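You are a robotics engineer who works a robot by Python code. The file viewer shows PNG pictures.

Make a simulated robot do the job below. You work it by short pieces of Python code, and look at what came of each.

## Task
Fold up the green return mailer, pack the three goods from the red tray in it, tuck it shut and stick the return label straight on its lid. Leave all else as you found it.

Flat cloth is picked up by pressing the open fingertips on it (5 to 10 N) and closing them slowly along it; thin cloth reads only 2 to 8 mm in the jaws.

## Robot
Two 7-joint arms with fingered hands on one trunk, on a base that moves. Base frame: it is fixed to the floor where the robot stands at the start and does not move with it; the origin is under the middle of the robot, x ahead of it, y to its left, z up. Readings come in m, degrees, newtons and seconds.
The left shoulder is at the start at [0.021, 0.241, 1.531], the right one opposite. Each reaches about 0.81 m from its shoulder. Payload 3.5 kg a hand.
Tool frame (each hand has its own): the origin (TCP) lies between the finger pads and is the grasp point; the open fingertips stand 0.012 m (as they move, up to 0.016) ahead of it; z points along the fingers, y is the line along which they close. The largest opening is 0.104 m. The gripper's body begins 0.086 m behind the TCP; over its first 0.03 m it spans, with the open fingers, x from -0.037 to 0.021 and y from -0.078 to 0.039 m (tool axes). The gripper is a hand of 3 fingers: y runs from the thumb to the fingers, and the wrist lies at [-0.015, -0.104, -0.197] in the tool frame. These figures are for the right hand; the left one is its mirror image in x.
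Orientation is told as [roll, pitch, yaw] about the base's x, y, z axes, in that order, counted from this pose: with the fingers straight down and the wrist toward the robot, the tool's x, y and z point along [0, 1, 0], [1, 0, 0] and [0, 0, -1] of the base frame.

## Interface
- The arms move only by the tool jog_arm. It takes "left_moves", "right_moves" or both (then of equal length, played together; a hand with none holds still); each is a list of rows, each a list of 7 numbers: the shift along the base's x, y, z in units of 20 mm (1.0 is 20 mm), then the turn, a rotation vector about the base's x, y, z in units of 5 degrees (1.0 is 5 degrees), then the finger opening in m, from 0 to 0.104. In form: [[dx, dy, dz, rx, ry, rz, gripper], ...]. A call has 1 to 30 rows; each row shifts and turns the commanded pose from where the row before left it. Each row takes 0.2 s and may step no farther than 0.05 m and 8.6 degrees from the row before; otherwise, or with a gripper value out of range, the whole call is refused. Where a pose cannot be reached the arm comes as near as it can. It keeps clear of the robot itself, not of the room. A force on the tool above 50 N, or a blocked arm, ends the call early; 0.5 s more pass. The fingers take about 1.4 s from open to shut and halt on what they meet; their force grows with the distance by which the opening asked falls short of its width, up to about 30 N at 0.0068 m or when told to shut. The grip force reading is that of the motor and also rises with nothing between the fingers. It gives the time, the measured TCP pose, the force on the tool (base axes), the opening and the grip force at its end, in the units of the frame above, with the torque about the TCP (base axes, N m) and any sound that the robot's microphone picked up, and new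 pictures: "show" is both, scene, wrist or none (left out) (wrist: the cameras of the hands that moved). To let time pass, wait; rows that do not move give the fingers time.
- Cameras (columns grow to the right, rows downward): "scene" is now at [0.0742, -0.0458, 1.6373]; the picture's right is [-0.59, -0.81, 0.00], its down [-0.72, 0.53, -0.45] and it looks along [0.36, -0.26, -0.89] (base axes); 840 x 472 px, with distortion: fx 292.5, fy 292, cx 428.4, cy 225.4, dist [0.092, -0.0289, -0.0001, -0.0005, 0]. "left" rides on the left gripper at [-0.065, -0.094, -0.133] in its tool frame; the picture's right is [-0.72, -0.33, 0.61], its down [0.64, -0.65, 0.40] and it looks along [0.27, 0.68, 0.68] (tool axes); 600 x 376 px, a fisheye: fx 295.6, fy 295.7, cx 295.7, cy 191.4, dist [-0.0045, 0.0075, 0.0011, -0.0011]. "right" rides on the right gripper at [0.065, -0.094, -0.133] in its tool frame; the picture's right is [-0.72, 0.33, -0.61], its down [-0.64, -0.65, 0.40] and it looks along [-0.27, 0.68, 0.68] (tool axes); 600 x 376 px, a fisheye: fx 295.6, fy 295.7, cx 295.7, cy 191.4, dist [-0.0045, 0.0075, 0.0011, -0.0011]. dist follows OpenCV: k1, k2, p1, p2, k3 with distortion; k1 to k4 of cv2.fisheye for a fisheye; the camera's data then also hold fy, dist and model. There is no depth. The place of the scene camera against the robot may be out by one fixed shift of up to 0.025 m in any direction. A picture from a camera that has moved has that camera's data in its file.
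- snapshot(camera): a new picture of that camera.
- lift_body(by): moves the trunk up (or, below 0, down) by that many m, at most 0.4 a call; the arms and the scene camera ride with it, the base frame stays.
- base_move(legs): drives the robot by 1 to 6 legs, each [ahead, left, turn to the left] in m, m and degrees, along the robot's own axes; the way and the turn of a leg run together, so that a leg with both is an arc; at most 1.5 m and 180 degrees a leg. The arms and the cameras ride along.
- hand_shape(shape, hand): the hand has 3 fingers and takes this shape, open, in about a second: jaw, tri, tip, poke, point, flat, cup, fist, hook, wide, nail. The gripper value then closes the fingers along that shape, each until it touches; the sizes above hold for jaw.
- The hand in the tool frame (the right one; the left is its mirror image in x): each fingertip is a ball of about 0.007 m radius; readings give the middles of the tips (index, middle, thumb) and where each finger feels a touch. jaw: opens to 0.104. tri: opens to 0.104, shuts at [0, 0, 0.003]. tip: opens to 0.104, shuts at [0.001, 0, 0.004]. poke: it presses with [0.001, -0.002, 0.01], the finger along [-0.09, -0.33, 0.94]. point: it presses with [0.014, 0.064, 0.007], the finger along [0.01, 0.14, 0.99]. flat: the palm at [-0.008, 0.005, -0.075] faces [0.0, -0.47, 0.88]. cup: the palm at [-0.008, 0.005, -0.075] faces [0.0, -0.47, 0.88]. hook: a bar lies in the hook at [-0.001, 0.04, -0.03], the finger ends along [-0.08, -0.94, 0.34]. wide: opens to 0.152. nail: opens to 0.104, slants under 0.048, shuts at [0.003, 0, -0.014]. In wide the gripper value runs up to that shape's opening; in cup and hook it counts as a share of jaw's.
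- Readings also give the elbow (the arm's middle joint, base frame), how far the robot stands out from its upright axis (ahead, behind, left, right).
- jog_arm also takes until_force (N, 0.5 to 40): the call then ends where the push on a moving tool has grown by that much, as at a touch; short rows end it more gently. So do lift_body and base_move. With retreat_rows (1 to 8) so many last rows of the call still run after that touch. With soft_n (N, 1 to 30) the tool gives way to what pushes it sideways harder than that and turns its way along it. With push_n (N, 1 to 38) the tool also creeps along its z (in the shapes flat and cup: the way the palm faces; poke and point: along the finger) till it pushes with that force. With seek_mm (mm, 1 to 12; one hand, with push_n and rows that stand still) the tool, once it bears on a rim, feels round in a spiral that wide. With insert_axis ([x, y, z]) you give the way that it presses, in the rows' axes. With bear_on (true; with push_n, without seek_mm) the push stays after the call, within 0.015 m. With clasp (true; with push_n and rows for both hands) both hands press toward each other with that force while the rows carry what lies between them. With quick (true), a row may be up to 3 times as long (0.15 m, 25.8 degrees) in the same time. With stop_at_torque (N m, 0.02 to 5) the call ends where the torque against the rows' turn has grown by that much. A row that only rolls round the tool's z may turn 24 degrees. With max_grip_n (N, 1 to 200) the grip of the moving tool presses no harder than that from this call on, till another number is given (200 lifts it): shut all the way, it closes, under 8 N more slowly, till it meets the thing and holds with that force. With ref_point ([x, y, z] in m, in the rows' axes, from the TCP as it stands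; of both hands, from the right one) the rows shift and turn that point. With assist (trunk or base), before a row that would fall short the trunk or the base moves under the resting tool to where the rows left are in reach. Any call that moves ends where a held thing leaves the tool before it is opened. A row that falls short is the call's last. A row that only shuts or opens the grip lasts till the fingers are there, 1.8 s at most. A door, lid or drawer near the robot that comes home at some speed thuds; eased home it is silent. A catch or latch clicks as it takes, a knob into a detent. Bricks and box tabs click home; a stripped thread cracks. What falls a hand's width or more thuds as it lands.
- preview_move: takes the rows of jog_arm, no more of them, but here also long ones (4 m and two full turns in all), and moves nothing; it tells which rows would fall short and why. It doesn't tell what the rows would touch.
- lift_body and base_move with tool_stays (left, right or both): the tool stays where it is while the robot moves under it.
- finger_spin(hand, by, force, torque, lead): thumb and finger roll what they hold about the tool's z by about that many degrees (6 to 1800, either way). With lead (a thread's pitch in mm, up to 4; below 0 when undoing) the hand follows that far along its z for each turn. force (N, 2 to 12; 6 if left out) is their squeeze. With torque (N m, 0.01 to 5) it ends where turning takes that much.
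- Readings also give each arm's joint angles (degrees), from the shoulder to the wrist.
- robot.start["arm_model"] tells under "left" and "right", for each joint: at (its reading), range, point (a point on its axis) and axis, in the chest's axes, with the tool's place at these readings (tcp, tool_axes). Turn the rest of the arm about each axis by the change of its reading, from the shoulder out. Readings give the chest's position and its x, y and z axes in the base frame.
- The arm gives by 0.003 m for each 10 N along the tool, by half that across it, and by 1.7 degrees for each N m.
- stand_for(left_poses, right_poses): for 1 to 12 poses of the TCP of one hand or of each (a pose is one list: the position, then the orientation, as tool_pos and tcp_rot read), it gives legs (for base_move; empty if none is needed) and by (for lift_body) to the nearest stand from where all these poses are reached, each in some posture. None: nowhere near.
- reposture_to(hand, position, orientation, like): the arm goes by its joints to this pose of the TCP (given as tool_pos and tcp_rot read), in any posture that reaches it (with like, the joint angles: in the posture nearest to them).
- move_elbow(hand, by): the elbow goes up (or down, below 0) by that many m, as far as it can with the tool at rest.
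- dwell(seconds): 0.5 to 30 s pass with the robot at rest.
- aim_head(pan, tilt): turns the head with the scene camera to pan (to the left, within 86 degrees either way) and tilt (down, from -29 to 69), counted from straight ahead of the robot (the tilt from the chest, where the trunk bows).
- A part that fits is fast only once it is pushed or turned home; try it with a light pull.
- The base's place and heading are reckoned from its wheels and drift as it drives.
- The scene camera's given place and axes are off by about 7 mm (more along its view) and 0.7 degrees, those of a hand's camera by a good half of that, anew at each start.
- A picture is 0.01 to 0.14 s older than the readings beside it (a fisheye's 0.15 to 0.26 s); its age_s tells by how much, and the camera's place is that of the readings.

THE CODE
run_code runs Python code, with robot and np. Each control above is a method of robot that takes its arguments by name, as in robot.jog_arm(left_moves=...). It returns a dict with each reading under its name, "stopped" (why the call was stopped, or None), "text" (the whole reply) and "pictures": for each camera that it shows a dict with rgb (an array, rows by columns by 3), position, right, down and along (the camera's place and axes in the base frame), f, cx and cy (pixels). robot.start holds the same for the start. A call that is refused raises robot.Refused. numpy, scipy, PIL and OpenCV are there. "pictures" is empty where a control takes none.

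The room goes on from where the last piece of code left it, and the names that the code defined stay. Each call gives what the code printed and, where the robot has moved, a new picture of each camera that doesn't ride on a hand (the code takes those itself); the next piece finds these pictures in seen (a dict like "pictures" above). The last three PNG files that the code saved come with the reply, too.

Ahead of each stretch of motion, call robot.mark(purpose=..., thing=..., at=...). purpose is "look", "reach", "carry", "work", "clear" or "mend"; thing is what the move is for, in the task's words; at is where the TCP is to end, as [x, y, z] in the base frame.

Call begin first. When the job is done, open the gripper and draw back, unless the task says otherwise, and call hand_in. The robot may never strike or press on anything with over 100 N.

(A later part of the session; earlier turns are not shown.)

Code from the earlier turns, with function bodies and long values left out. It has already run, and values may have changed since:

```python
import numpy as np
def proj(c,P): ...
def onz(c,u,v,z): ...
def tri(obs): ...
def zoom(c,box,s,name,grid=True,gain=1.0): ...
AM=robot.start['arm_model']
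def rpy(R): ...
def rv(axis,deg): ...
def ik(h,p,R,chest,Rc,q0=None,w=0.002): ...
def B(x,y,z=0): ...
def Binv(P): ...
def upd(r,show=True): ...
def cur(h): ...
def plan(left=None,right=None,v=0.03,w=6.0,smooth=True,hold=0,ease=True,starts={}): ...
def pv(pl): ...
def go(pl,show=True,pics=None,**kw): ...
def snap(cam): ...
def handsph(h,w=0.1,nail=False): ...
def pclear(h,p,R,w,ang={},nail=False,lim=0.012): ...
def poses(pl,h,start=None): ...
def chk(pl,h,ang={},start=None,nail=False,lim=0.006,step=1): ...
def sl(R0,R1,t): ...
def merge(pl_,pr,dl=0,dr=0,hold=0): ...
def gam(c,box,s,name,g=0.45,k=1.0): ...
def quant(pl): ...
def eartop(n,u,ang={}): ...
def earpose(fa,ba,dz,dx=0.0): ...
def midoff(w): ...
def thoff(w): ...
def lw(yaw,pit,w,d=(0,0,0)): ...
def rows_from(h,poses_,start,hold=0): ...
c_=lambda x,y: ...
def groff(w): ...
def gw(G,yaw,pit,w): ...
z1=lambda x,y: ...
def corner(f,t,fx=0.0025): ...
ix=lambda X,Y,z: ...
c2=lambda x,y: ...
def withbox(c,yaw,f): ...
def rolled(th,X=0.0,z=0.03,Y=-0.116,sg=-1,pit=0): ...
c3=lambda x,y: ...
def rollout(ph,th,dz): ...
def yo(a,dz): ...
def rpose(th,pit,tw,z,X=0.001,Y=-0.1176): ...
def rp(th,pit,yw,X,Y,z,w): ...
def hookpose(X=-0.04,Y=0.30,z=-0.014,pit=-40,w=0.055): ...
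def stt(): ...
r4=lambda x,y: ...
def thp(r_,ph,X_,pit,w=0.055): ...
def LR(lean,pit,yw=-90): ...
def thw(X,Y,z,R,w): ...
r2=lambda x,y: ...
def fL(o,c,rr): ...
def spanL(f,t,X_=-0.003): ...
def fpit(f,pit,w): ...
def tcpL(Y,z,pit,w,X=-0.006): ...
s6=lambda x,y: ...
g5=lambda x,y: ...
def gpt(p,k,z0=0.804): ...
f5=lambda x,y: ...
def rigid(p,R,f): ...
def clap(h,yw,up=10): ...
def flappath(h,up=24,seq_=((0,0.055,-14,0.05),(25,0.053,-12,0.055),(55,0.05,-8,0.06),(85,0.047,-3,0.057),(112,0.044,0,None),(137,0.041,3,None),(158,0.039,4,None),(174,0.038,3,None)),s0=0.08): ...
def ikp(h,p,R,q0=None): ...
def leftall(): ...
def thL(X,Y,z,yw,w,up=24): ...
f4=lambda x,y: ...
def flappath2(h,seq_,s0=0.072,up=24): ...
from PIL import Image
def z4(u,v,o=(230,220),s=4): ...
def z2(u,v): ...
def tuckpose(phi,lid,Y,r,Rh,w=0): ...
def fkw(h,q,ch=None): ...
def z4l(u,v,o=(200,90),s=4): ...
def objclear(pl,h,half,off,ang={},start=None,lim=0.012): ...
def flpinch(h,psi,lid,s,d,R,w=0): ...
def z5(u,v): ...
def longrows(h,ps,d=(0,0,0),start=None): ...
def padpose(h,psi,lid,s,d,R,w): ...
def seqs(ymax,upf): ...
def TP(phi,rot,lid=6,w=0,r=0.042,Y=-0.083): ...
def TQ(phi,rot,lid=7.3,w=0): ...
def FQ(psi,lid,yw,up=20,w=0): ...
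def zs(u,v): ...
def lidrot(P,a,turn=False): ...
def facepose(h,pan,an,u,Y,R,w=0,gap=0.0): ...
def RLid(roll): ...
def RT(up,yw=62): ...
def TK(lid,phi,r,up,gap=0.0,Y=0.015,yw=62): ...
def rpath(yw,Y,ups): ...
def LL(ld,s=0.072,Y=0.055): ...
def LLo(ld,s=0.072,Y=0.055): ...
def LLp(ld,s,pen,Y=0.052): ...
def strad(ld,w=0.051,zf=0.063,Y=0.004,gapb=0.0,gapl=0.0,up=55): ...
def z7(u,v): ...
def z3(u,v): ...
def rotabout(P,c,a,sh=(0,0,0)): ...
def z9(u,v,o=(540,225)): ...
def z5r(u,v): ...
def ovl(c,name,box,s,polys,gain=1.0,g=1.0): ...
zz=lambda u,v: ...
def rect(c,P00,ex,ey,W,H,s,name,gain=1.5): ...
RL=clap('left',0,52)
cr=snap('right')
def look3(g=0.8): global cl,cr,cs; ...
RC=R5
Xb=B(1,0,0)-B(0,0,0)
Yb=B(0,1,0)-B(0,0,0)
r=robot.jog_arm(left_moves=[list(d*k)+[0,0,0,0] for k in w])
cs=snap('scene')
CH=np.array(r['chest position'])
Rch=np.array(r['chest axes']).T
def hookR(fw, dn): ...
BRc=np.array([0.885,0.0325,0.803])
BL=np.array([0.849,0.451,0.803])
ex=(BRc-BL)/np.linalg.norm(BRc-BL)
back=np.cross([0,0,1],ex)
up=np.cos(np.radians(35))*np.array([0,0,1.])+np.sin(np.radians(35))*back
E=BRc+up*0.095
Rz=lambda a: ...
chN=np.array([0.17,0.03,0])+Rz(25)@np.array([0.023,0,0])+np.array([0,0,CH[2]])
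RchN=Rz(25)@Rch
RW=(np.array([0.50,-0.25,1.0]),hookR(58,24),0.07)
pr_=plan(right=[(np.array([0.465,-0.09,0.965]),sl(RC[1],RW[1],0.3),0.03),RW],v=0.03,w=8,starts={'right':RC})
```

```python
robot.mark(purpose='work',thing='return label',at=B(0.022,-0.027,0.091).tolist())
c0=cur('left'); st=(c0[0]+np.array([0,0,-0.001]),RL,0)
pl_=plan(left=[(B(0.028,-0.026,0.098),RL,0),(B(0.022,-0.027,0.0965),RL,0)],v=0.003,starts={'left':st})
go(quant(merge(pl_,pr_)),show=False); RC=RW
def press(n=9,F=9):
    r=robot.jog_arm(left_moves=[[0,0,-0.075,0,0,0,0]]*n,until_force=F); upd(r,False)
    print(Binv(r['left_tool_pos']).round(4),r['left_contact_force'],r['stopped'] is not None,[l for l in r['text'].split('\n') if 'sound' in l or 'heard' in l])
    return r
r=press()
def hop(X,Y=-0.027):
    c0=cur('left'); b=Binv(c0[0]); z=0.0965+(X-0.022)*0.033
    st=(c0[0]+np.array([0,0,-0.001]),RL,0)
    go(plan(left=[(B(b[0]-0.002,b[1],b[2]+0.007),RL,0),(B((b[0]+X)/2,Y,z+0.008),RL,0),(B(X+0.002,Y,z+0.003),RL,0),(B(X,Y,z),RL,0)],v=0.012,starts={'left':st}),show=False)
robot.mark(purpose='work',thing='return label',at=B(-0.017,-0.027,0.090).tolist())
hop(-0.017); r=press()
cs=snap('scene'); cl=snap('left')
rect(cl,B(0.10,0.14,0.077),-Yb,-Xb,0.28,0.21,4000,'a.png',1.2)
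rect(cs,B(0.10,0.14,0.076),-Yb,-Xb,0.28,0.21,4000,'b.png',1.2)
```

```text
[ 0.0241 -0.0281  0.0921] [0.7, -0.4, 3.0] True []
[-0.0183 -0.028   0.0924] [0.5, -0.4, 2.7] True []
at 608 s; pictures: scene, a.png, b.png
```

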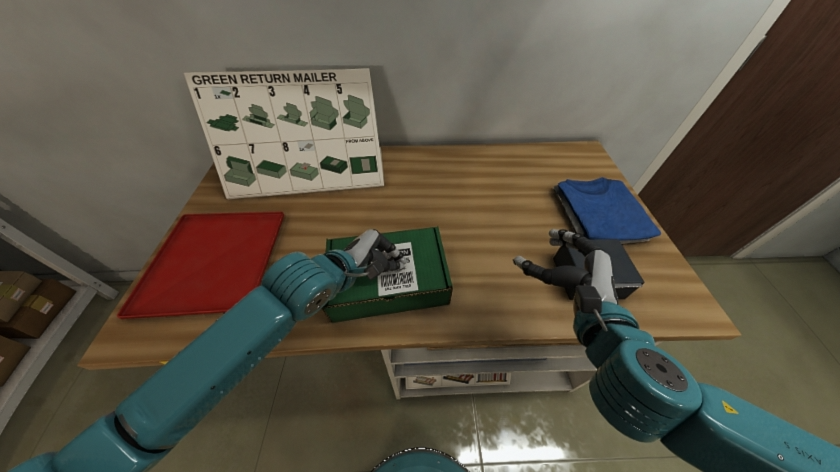

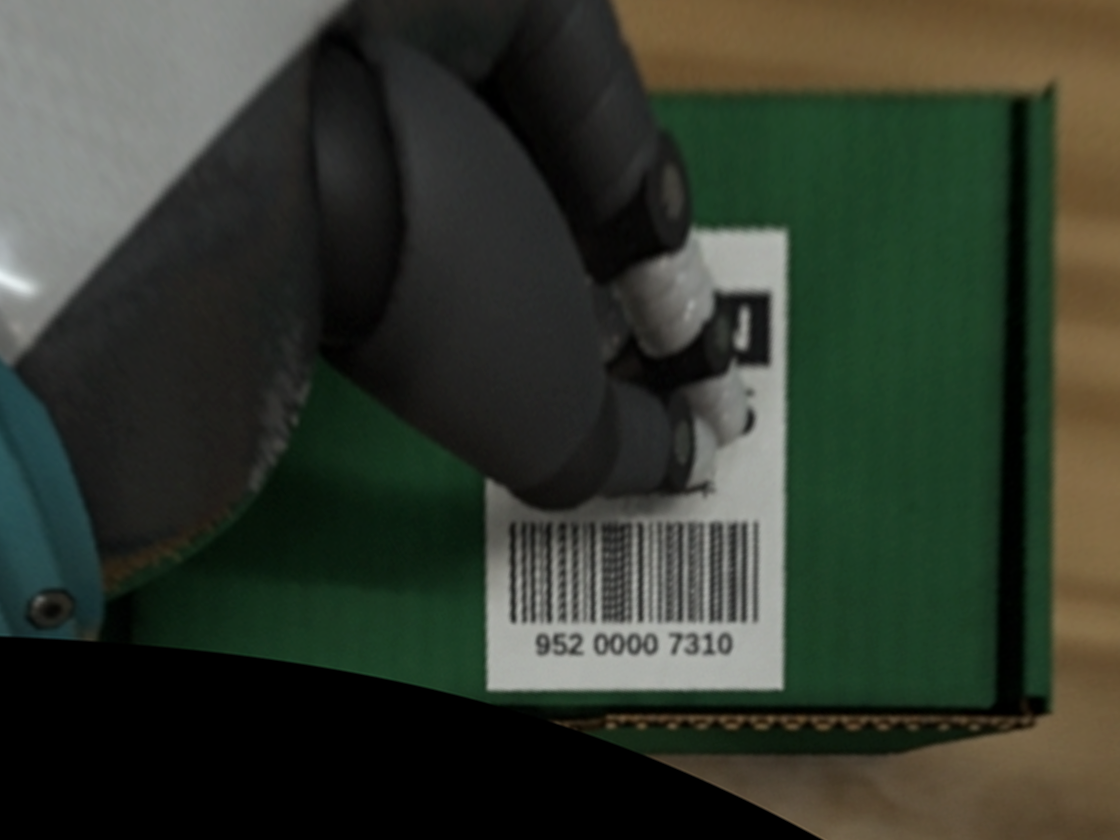

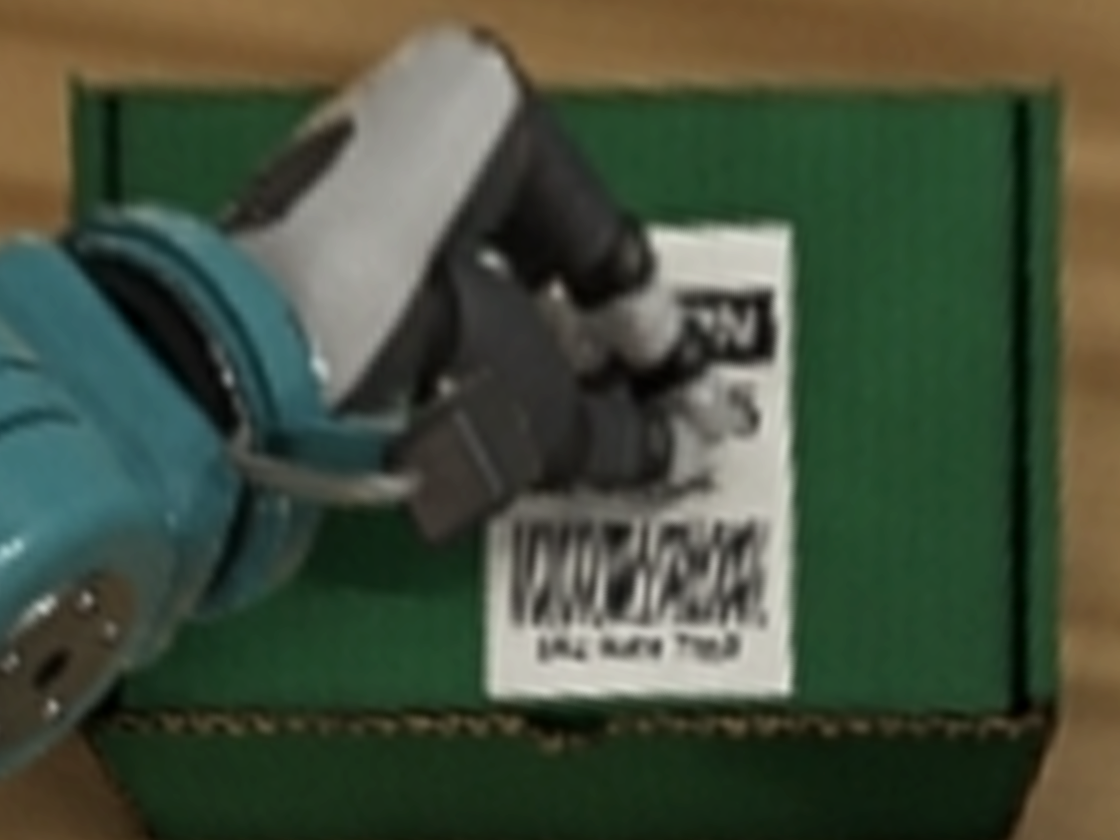

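```python
print(pclear('left',B(-0.056,-0.027,0.089),RL,0))
robot.mark(purpose='work',thing='return label',at=B(-0.056,-0.027,0.089).tolist())
hop(-0.056); r=press()
cs=snap('scene'); cl=snap('left')
rect(cl,B(0.10,0.14,0.077),-Yb,-Xb,0.28,0.21,4000,'a.png',1.2)
LW=(np.array([0.50,0.16,1.01]),clap('left',-15,45),0.06)
c0=cur('left'); st=(c0[0]+np.array([0,0,-0.001]),RL,0)
pl=quant(plan(left=[(st[0]+np.array([0,0.004,0.025]),RL,0),LW],v=[0.015,0.035],starts={'left':st})); pv(pl)
```

```text
{'lid': (-0.0039, 60), 'tuck': (0.0087, 40)}
[-0.0563 -0.0249  0.0896] [1.3, 1.2, 2.3] True []
9 rows: every row is in reach
left fingertips at the last pose, as now bent (base frame): [[0.502, 0.151, 1.012], [0.502, 0.165, 1.001], [0.496, 0.159, 1.009]]
at 611 s; pictures: scene, a.png
```

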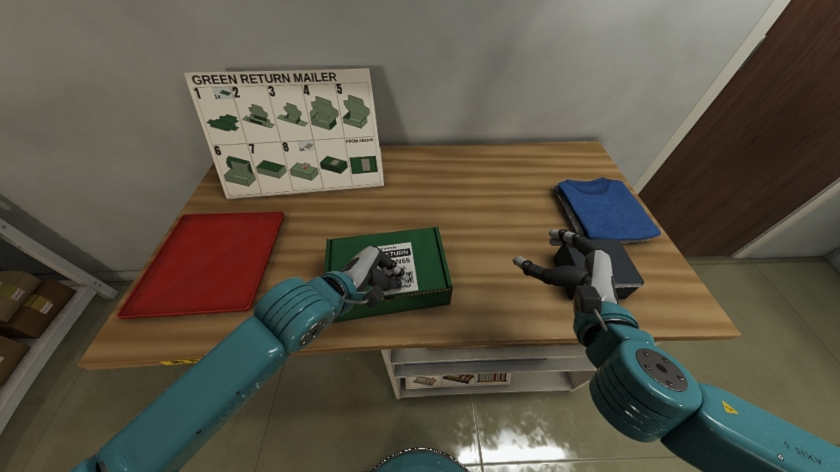

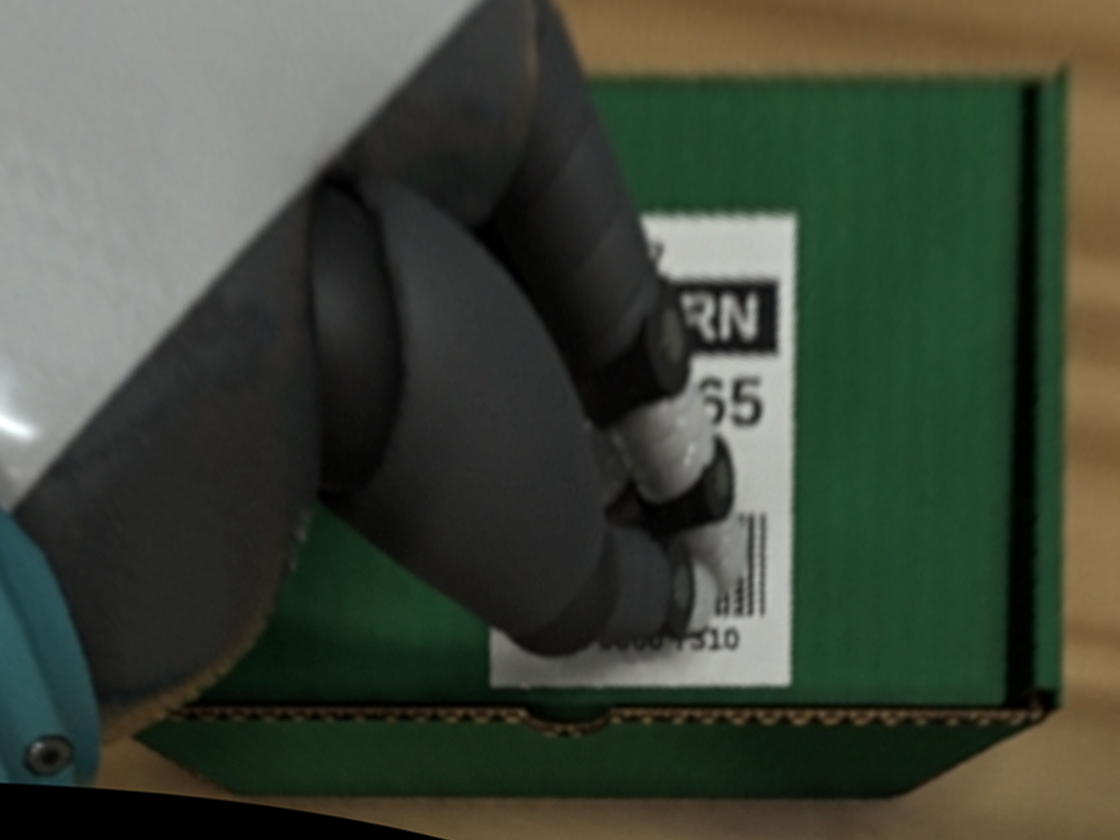

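```python
robot.mark(purpose='clear',thing='return label',at=LW[0].tolist())
go(pl); LC=LW
cs=snap('scene'); cl=snap('left'); cr=snap('right')
rect(cs,B(0.10,0.14,0.076),-Yb,-Xb,0.28,0.21,4000,'a.png',1.2)
ovl(cr,'b.png',(0,0,600,376),2,[],g=0.8); ovl(cl,'c.png',(0,0,600,376),2,[],g=0.8)
print(onz(cs,420,448,0.25),onz(cs,420,448,0.35))
```

```text
stopped: None | t 613.8
left pos [0.5011, 0.1588, 1.0114] box [-0.0502  0.1536  0.2081] rot [-45.0, -0.1, -9.5] F [-0.3, -0.1, 0.6] T [0.02, 0.02, -0.01] w 0.0563 gf 0.1 q [18.8, 59.5, -30.6, 112.9, 82.0, -38.5, 29.7]
right pos [0.499, -0.2531, 1.0001] box [-0.0912 -0.2563  0.1968] rot [65.8, -0.3, -57.8] F [-1.0, 0.3, -0.8] T [0.01, 0.02, 0.01] w 0.0685 gf 0.0 q [-1.8, 48.1, -41.2, 130.9, -38.7, -64.6, 154.2]
  > left joints allow a turn about the tool's z of: [170.0, -160.0]
[ 0.3026 -0.044   0.25  ] [ 0.2961 -0.0444  0.35  ]
at 614 s; pictures: scene, a.png, b.png, c.png
```

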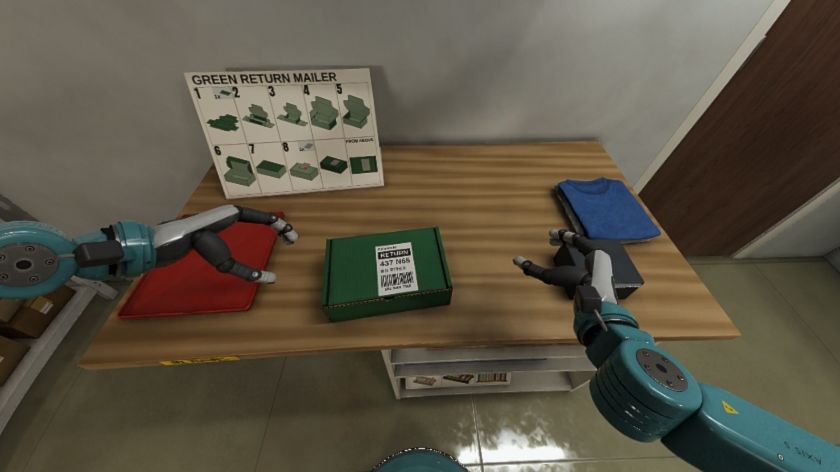

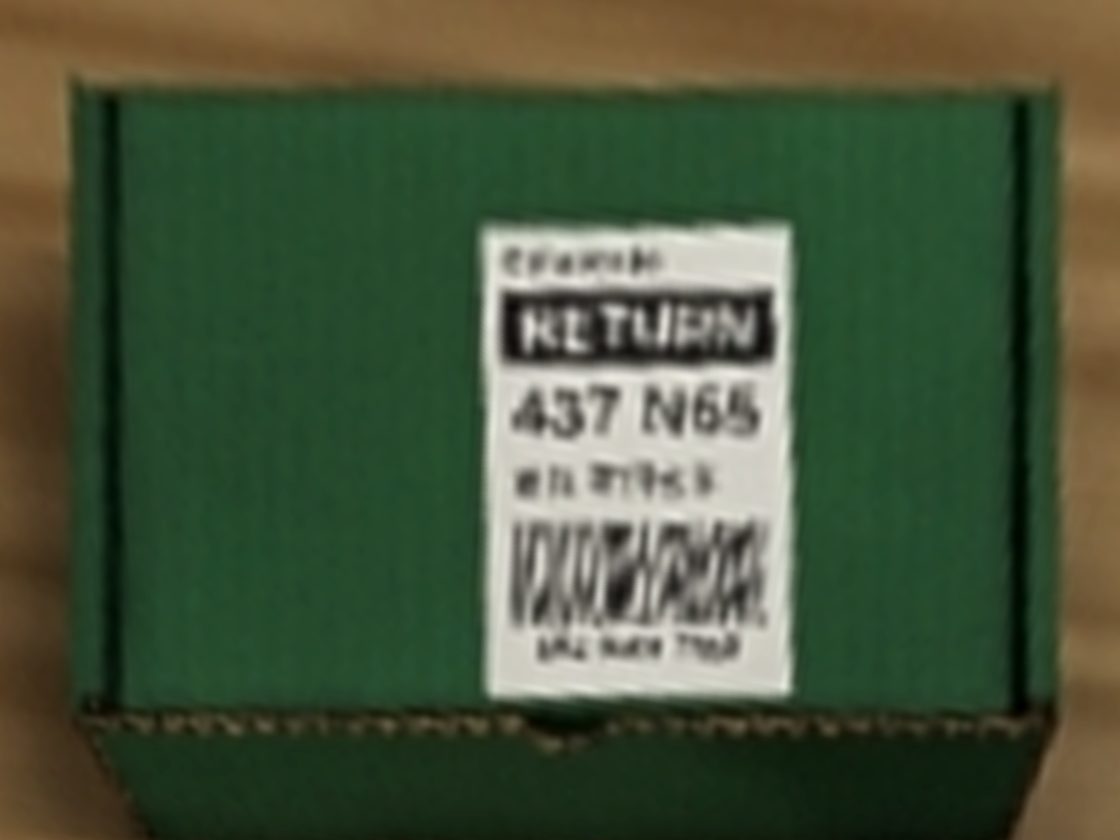

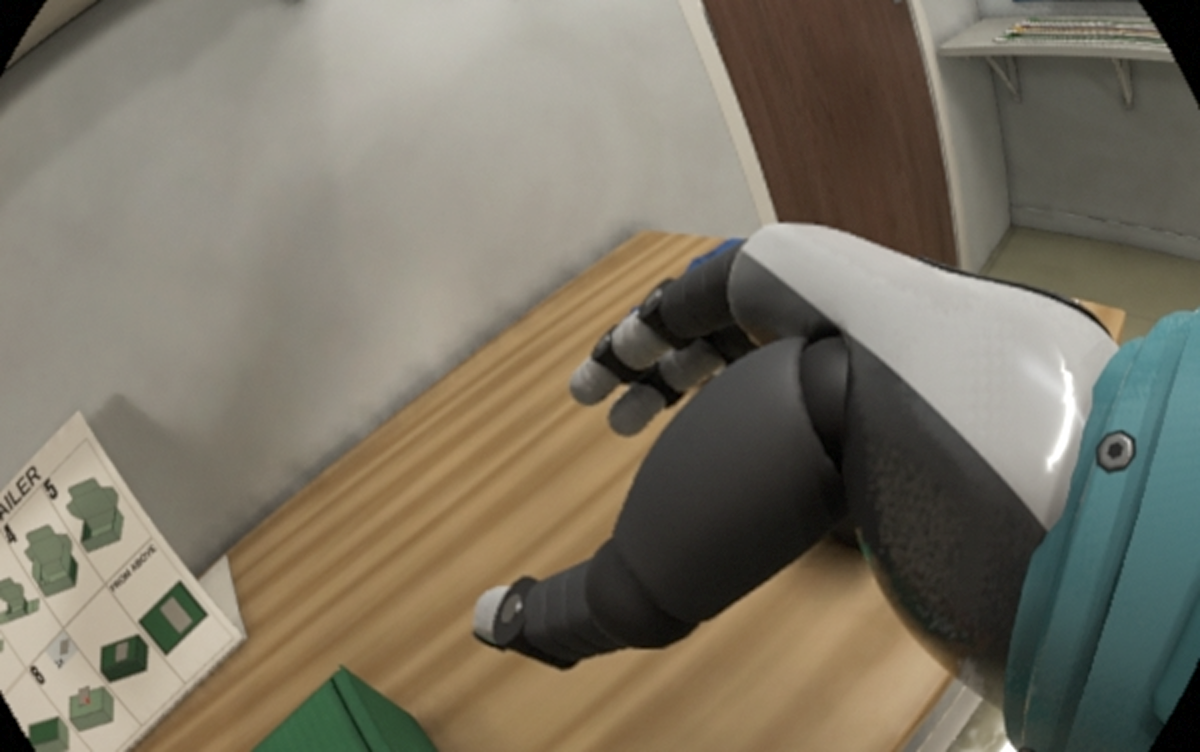

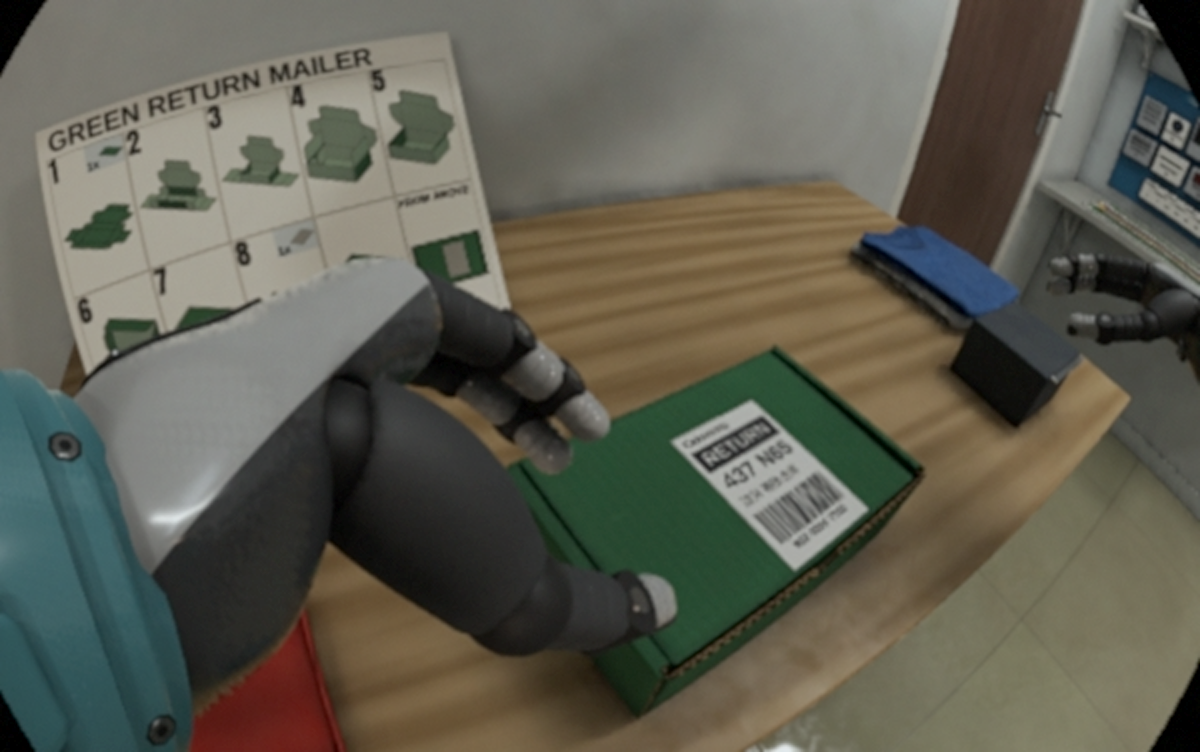

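```python
BRm,res=tri([(cs,384,186),(cr,*z2(246,637))]); print(BRm,res, onz(cr,*z2(246,637),0.802), onz(cs,384,186,0.802))
TR,res=tri([(cs,369.5,68.3),(cr,*z2(78,411)),(cl,*z2(447,31))]); print(TR,res)
print('foot',onz(cr,*z2(227,555),0.803))
BRc=np.array([0.885,0.0325,0.803]); up=(TR-BRc)/np.linalg.norm(TR-BRc); print(up,np.degrees(np.arccos(up[2])))
E=BRc+up*0.095; print(E)
for (bx,by,yw) in ((0.18,0.04,25),(0.18,0.06,30)):
  chN=np.array([bx,by,0])+Rz(yw)@np.array([0.023,0,0])+np.array([0,0,CH[2]]); RchN=Rz(yw)@Rch
  for fw,dn in ((25,28),(35,28)):
    R=hookR(fw,dn); w=0.06; p=E-R@np.array([0,w/2-0.008,-0.014])
    for d in ((0.012,-0.04,0),(0.012,0,0),(-0.045,0,0)):
        q,e_,er,pts=ik('right',p+np.array(d),R,chN,RchN,[45,5,-50,45,-30,-20,120])
        print(yw,fw,dn,d,q.round(),round(e_,3),round(er,1),'elbow',pts[3].round(2),'wrist',pts[-1].round(2))
```

```text
[0.8767 0.03   0.8056] [[-0.2, 0.4], [-0.1, -0.6]] [0.8808 0.033  0.802 ] [0.8822 0.03   0.802 ]
[1.0243 0.0426 1.0668] [[-0.7, 0.5], [0.1, -1.2], [0.1, 0.4]]
foot [1.0643 0.0475 0.803 ]
[0.4666 0.0338 0.8838] 27.894789554944076
[0.9293 0.0357 0.887 ]
25 25 28 (0.012, -0.04, 0) [ 35.  26. -31.  45. -19.  -2. 131.] 0.0 0.0 elbow [ 0.52 -0.2   1.08] wrist [ 0.8  -0.08  0.94]
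25 25 28 (0.012, 0, 0) [ 37.  20. -28.  41. -23.  -3. 129.] 0.0 0.0 elbow [ 0.52 -0.17  1.08] wrist [ 0.8  -0.04  0.94]
25 25 28 (-0.045, 0, 0) [ 24.  25. -28.  65. -24. -15. 133.] 0.0 0.0 elbow [ 0.48 -0.21  1.05] wrist [ 0.74 -0.04  0.94]
25 35 28 (0.012, -0.04, 0) [ 31.  19. -18.  50. -34. -12. 135.] 0.0 0.0 elbow [ 0.5  -0.17  1.06] wrist [ 0.79 -0.06  0.94]
25 35 28 (0.012, 0, 0) [ 35.  14. -18.  44. -44. -13. 142.] 0.0 0.0 elbow [ 0.51 -0.14  1.07] wrist [ 0.79 -0.02  0.94]
25 35 28 (-0.045, 0, 0) [ 22.  18. -22.  66. -37. -24. 139.] 0.0 0.0 elbow [ 0.46 -0.18  1.04] wrist [ 0.73 -0.02  0.94]
30 25 28 (0.012, -0.04, 0) [ 26.  34. -25.  54. -18.  -3. 133.] 0.0 0.0 elbow [ 0.52 -0.2   1.08] wrist [ 0.8  -0.08  0.94]
30 25 28 (0.012, 0, 0) [ 28.  29. -25.  53. -20.  -6. 133.] 0.0 0.0 elbow [ 0.52 -0.18  1.07] wrist [ 0.8  -0.04  0.94]
30 25 28 (-0.045, 0, 0) [ 15.  31. -21.  72. -23. -15. 134.] 0.0 0.0 elbow [ 0.48 -0.21  1.05] wrist [ 0.74 -0.04  0.94]
30 35 28 (0.012, -0.04, 0) [ 23.  27. -15.  59. -29. -15. 136.] 0.0 0.0 elbow [ 0.5  -0.18  1.06] wrist [ 0.79 -0.06  0.94]
30 35 28 (0.012, 0, 0) [ 26.  22. -16.  56. -34. -17. 138.] 0.0 0.0 elbow [ 0.51 -0.15  1.05] wrist [ 0.79 -0.02  0.94]
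30 35 28 (-0.045, 0, 0) [ 14.  24. -16.  74. -34. -25. 138.] 0.0 0.0 elbow [ 0.46 -0.18  1.04] wrist [ 0.73 -0.02  0.94]
at 614 s; pictures: none, as the robot has not moved
```

```python
Rh=hookR(25,28); wH=0.06; pH=E-Rh@np.array([0,wH/2-0.008,-0.014]); print(pH)
robot.mark(purpose='mend',thing='instruction board',at=(pH+np.array([-0.04,0,0])).tolist())
r=robot.base_move(legs=[[0.114,0.049,25]]); upd(r,True)
print(r['robot x, y, heading'],r['chest position'],r['stopped'])
CH=np.array(r['chest position']); Rch=np.array(r['chest axes']).T
cs=snap('scene'); cr=snap('right'); cl=snap('left')
def ovw(c,name,pts,s=2,box=None,g=0.8):
    box=box or (0,0,c['rgb'].shape[1],c['rgb'].shape[0])
    ovl(c,name,box,s,[([tuple(Binv(p)) for p in pts],(255,0,0))],g=g)
ovw(cs,'a.png',[BRc,TR,E,BL],s=4,box=(250,20,580,240)); ovw(cr,'b.png',[BRc,TR,E,BL])
```

```text
[0.9146 0.0562 0.8804]
stopped: None | t 615.6
left pos [0.4782, 0.395, 1.0119] box [-0.0506  0.3909  0.2086] rot [-44.9, -0.2, 15.6] F [0.5, 0.4, -0.1] T [0.02, -0.03, 0.0] w 0.0586 gf 0.0 q [18.8, 59.6, -30.6, 112.9, 82.0, -38.6, 29.7]
right pos [0.6497, 0.0237, 1.0018] box [0.085  0.005  0.1985] rot [65.7, -0.3, -32.8] F [-0.7, -0.6, 0.3] T [0.01, -0.02, -0.01] w 0.0685 gf 0.1 q [-1.8, 48.1, -41.2, 130.9, -38.7, -64.6, 154.2]
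[0.1698, 0.0433, 25.3] [0.1897, 0.0501, 1.3067] None
at 616 s; pictures: scene, a.png, b.png
```

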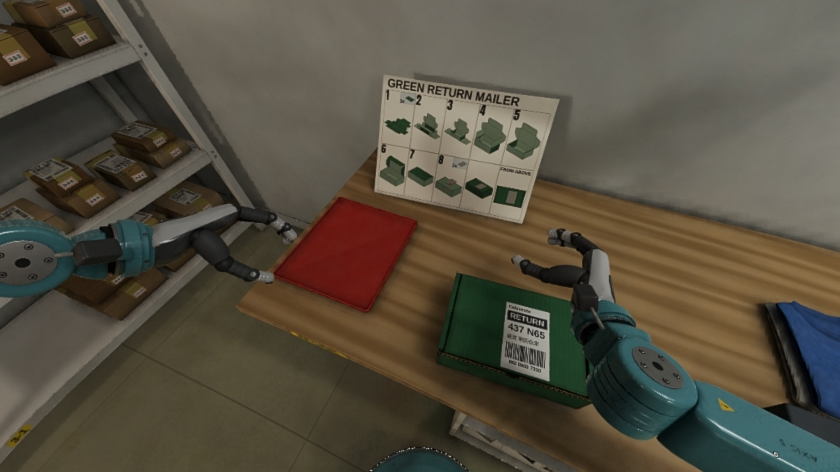

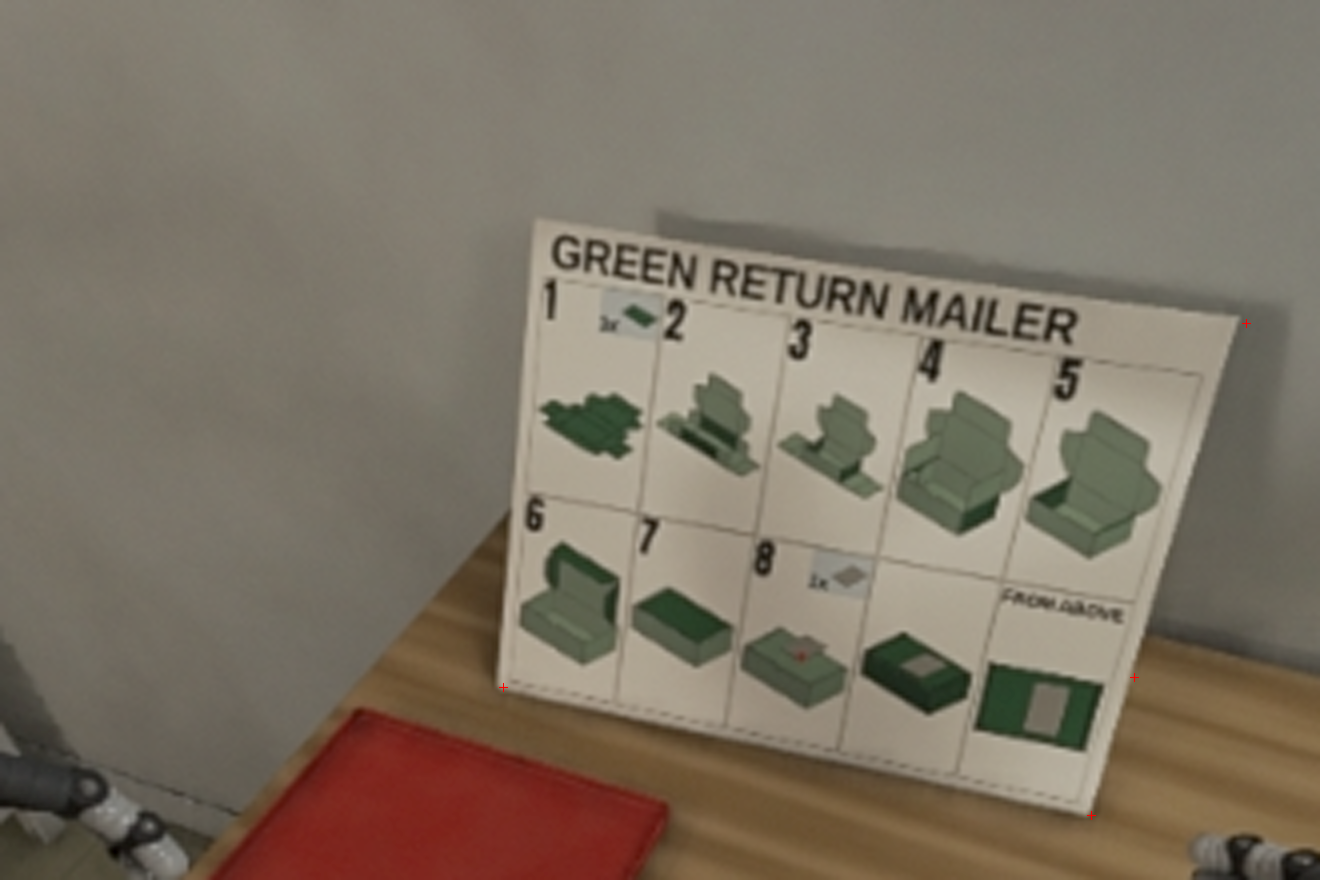

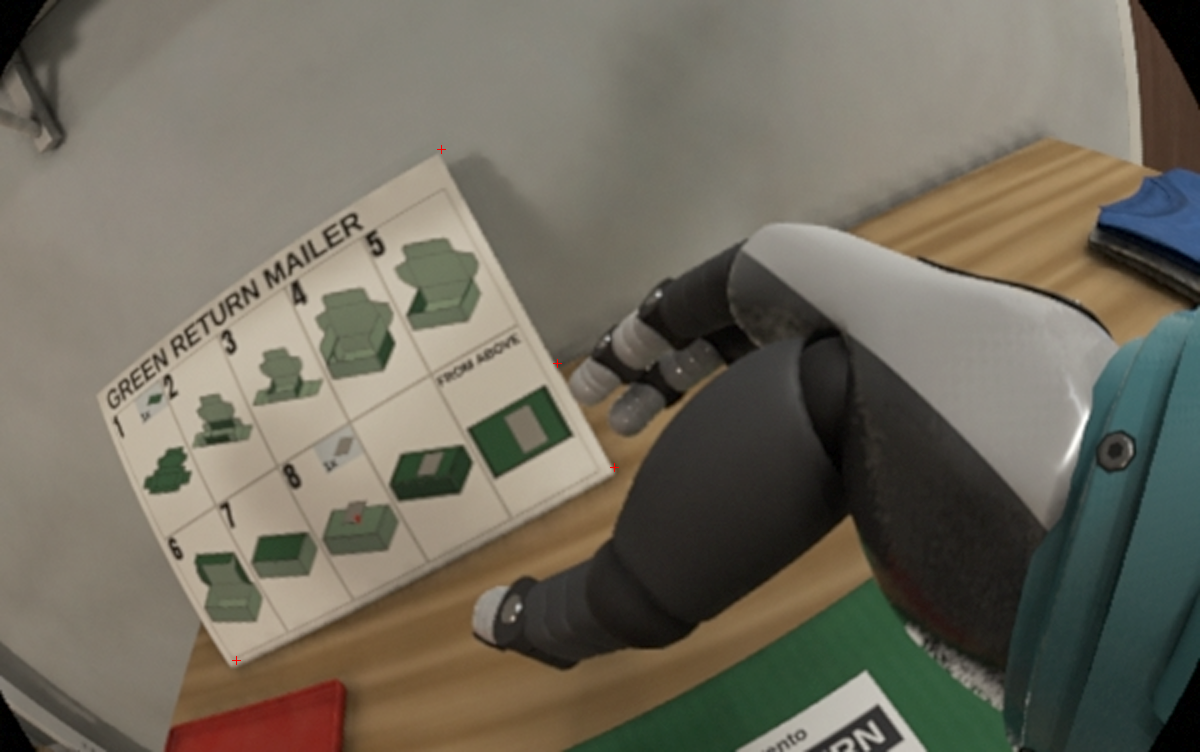

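```python
BRc=np.array([0.882,0.033,0.803]); TR=np.array([1.021,0.045,1.067]); BL=np.array([0.848,0.453,0.803])
eu=(BL-BRc)/np.linalg.norm(BL-BRc); ev=TR-BRc; ev-=eu*(ev@eu); ev/=np.linalg.norm(ev); en=np.cross(eu,ev); print(en) # points back
def sheet(p,R,w):
    S_=handsph('right',w); P=S_[:,:3]@R.T+p-BRc; Q=np.c_[P@eu,P@ev,P@en]
    d=np.linalg.norm(Q-np.clip(Q,[0,0,0],[0.42,0.30,0.005]),axis=1)-S_[:,3]
    return round(float(d.min()),4),int(d.argmin()),round(float(d[:36].min()),3),round(float(d[36:46].min()),3),Q[[55,65]].round(3).tolist() if len(Q)>65 else Q[[-11,-1]].round(3).tolist(), round(float((P[:,2]-S_[:,3]).min()),3)
print(len(handsph('right',0.07)))
wH=0.07; Rh=hookR(22,26)
H2=np.array([0.925,0.070,0.885]); H1=H2+np.array([-0.005,-0.05,0.003])
for p in (H1,H2,H2+[-0.01,0,0],H2+[-0.015,0,0],H2+[-0.02,0,0]): print(p,sheet(p,Rh,wH))
c0=cur('right'); RC=(c0[0],c0[1],0.07)
wp=[(np.array([0.82,-0.012,0.93]),sl(c0[1],Rh,0.75),wH),(H1,Rh,wH),(H2,Rh,wH)]
pl=plan(right=wp,v=[0.04,0.03,0.014],starts={'right':RC}); pv(pl)
for i,(p,R,g) in enumerate(poses(pl,'right',RC)): print(i,p.round(3),sheet(p,R,g)[:2],pclear('right',p,R,g,lim=0.04))
```

```text
[ 0.8813  0.0713 -0.4672]
61
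[0.92  0.02  0.888] (0.0298, 50, 0.05, 0.031, [[-0.03, 0.115, 0.026], [-0.037, 0.1, 0.03]], 0.067)
[0.925 0.07  0.885] (0.0145, 47, 0.035, 0.016, [[0.019, 0.116, 0.036], [0.013, 0.101, 0.04]], 0.064)
[0.915 0.07  0.885] (0.0064, 47, 0.039, 0.011, [[0.02, 0.112, 0.027], [0.013, 0.096, 0.031]], 0.064)
[0.91  0.07  0.885] (0.0029, 47, 0.042, 0.009, [[0.021, 0.109, 0.022], [0.014, 0.094, 0.027]], 0.064)
[0.905 0.07  0.885] (-0.0014, 48, 0.044, 0.008, [[0.021, 0.107, 0.018], [0.014, 0.092, 0.022]], 0.064)
14 rows: every row is in reach
right fingertips at the last pose, as now bent (base frame): [[0.968, 0.06, 0.887], [0.965, 0.053, 0.871], [0.889, 0.088, 0.882]]
0 [0.669 0.016 0.994] (0.2385, 60) {}
1 [0.705 0.005 0.978] (0.2016, 60) {}
2 [ 0.74  -0.004  0.964] (0.1676, 60) {}
3 [ 0.773 -0.009  0.95 ] (0.1366, 60) {}
4 [ 0.804 -0.012  0.937] (0.1088, 60) {}
5 [ 0.833 -0.011  0.925] (0.0831, 50) {'board': 0.033}
6 [ 0.865 -0.006  0.911] (0.0568, 50) {'board': 0.01}
7 [0.894 0.003 0.899] (0.0389, 50) {'board': 0.001}
8 [0.915 0.014 0.89 ] (0.0324, 50) {'board': -0.008}
9 [0.921 0.024 0.887] (0.0277, 50) {'board': -0.009}
10 [0.923 0.035 0.886] (0.0228, 50) {'board': -0.01}
11 [0.924 0.048 0.885] (0.0201, 49) {'board': -0.01}
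12 [0.925 0.062 0.885] (0.0167, 48) {'board': -0.013}
13 [0.925 0.07  0.885] (0.0145, 47) {'board': -0.015}
at 616 s; pictures: scene
```

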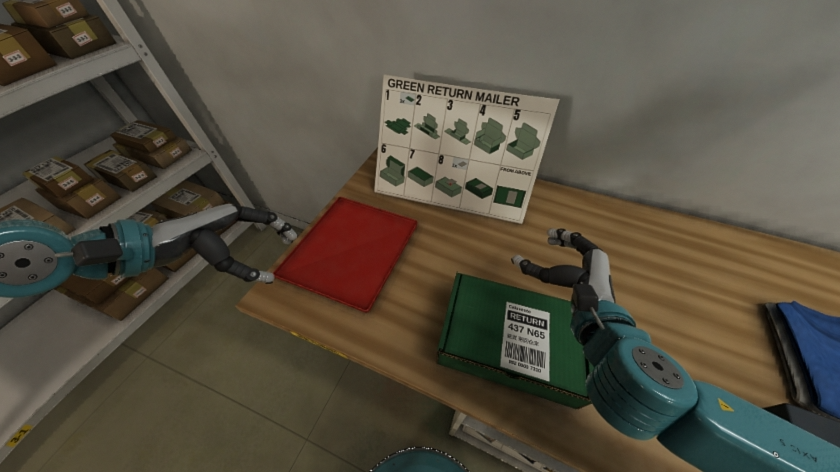

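```python
robot.mark(purpose='mend',thing='instruction board',at=(H2+np.array([-0.06,0,0])).tolist())
go(pl); RC=(H2,Rh,wH)
cs=snap('scene'); cr=snap('right')
ovw(cs,'a.png',[BRc,TR,BL],s=4,box=(350,50,650,300)); ovw(cr,'b.png',[BRc,TR,BL,BRc+ev*0.1])
```

```text
stopped: None | t 619.4
left pos [0.4786, 0.3967, 1.0112] box [-0.0501  0.3925  0.2079] rot [-44.9, -0.2, 15.7] F [0.0, 0.1, -0.5] T [0.01, 0.01, 0.02] w 0.0586 gf 0.0 q [18.8, 59.5, -30.6, 112.9, 82.0, -38.6, 29.6]
right pos [0.9278, 0.0699, 0.885] box [0.3662 0.0247 0.0817] rot [64.2, 0.0, -21.9] F [0.7, -1.1, -0.3] T [-0.01, 0.0, -0.03] w 0.0687 gf 0.0 q [43.8, 15.7, -22.6, 26.3, -28.4, 8.8, 128.1]
  > right joints allow a turn about the tool's z of: [0.0, 0.0]
at 619 s; pictures: scene, a.png, b.png
```

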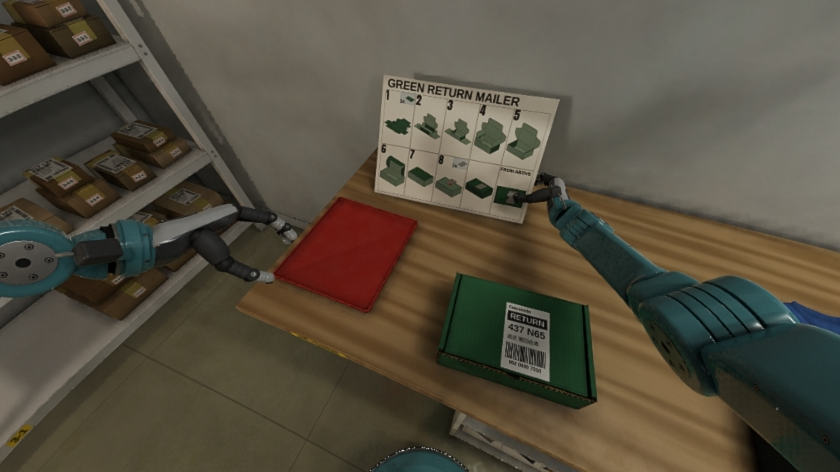

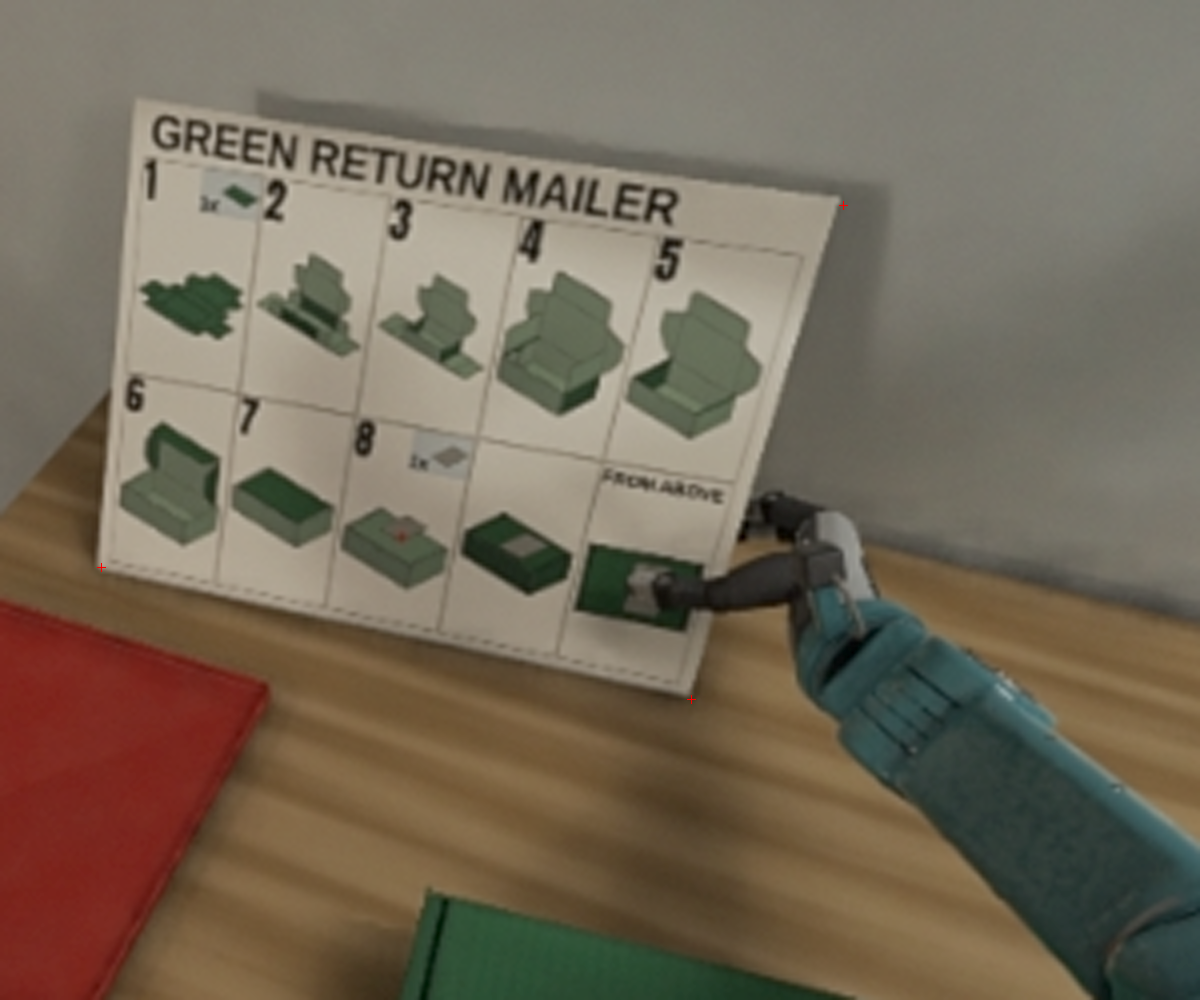

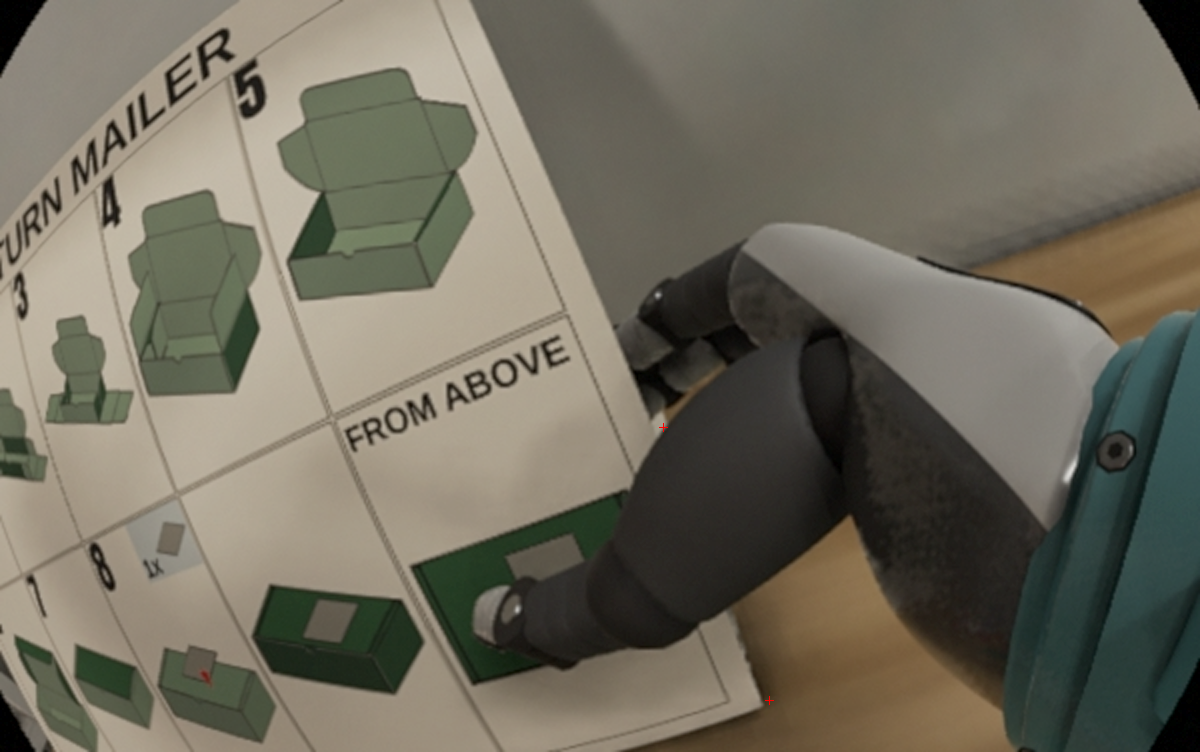

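```python
H3=H2+np.array([-0.062,0.002,-0.003])
pl=plan(right=[(H3,Rh,wH)],v=0.006,starts={'right':RC}); print(len(pl['right_moves']))
r=go(pl,until_force=7); RC=(H3,Rh,wH)
cs=snap('scene'); cr=snap('right')
rect(cs,np.array([1.12,0.60,0.802]),np.array([0,-1.,0]),np.array([-1.,0,0]),0.75,0.50,1500,'a.png',1.1); ovw(cr,'b.png',[BRc,TR,BL,BRc+ev*0.1])
```

```text
12
stopped: None | t 622.3
left pos [0.4786, 0.3966, 1.0112] box [-0.0501  0.3924  0.2079] rot [-44.9, -0.2, 15.7] F [-0.5, 0.9, -0.1] T [0.0, -0.02, 0.03] w 0.0586 gf 0.0 q [18.8, 59.5, -30.6, 112.9, 82.0, -38.6, 29.6]
right pos [0.8668, 0.0719, 0.8804] box [0.3057 0.0325 0.0771] rot [64.1, 0.1, -21.9] F [1.0, -0.4, -1.0] T [-0.02, 0.02, 0.02] w 0.0694 gf 0.0 q [26.9, 23.0, -27.5, 58.3, -25.0, -7.3, 132.3]
  > right_touch: [[0.0114, 0.0398, -0.0179], -, -]
  > right joints allow a turn about the tool's z of: [100.0, -40.0]
at 622 s; pictures: scene, a.png, b.png
```

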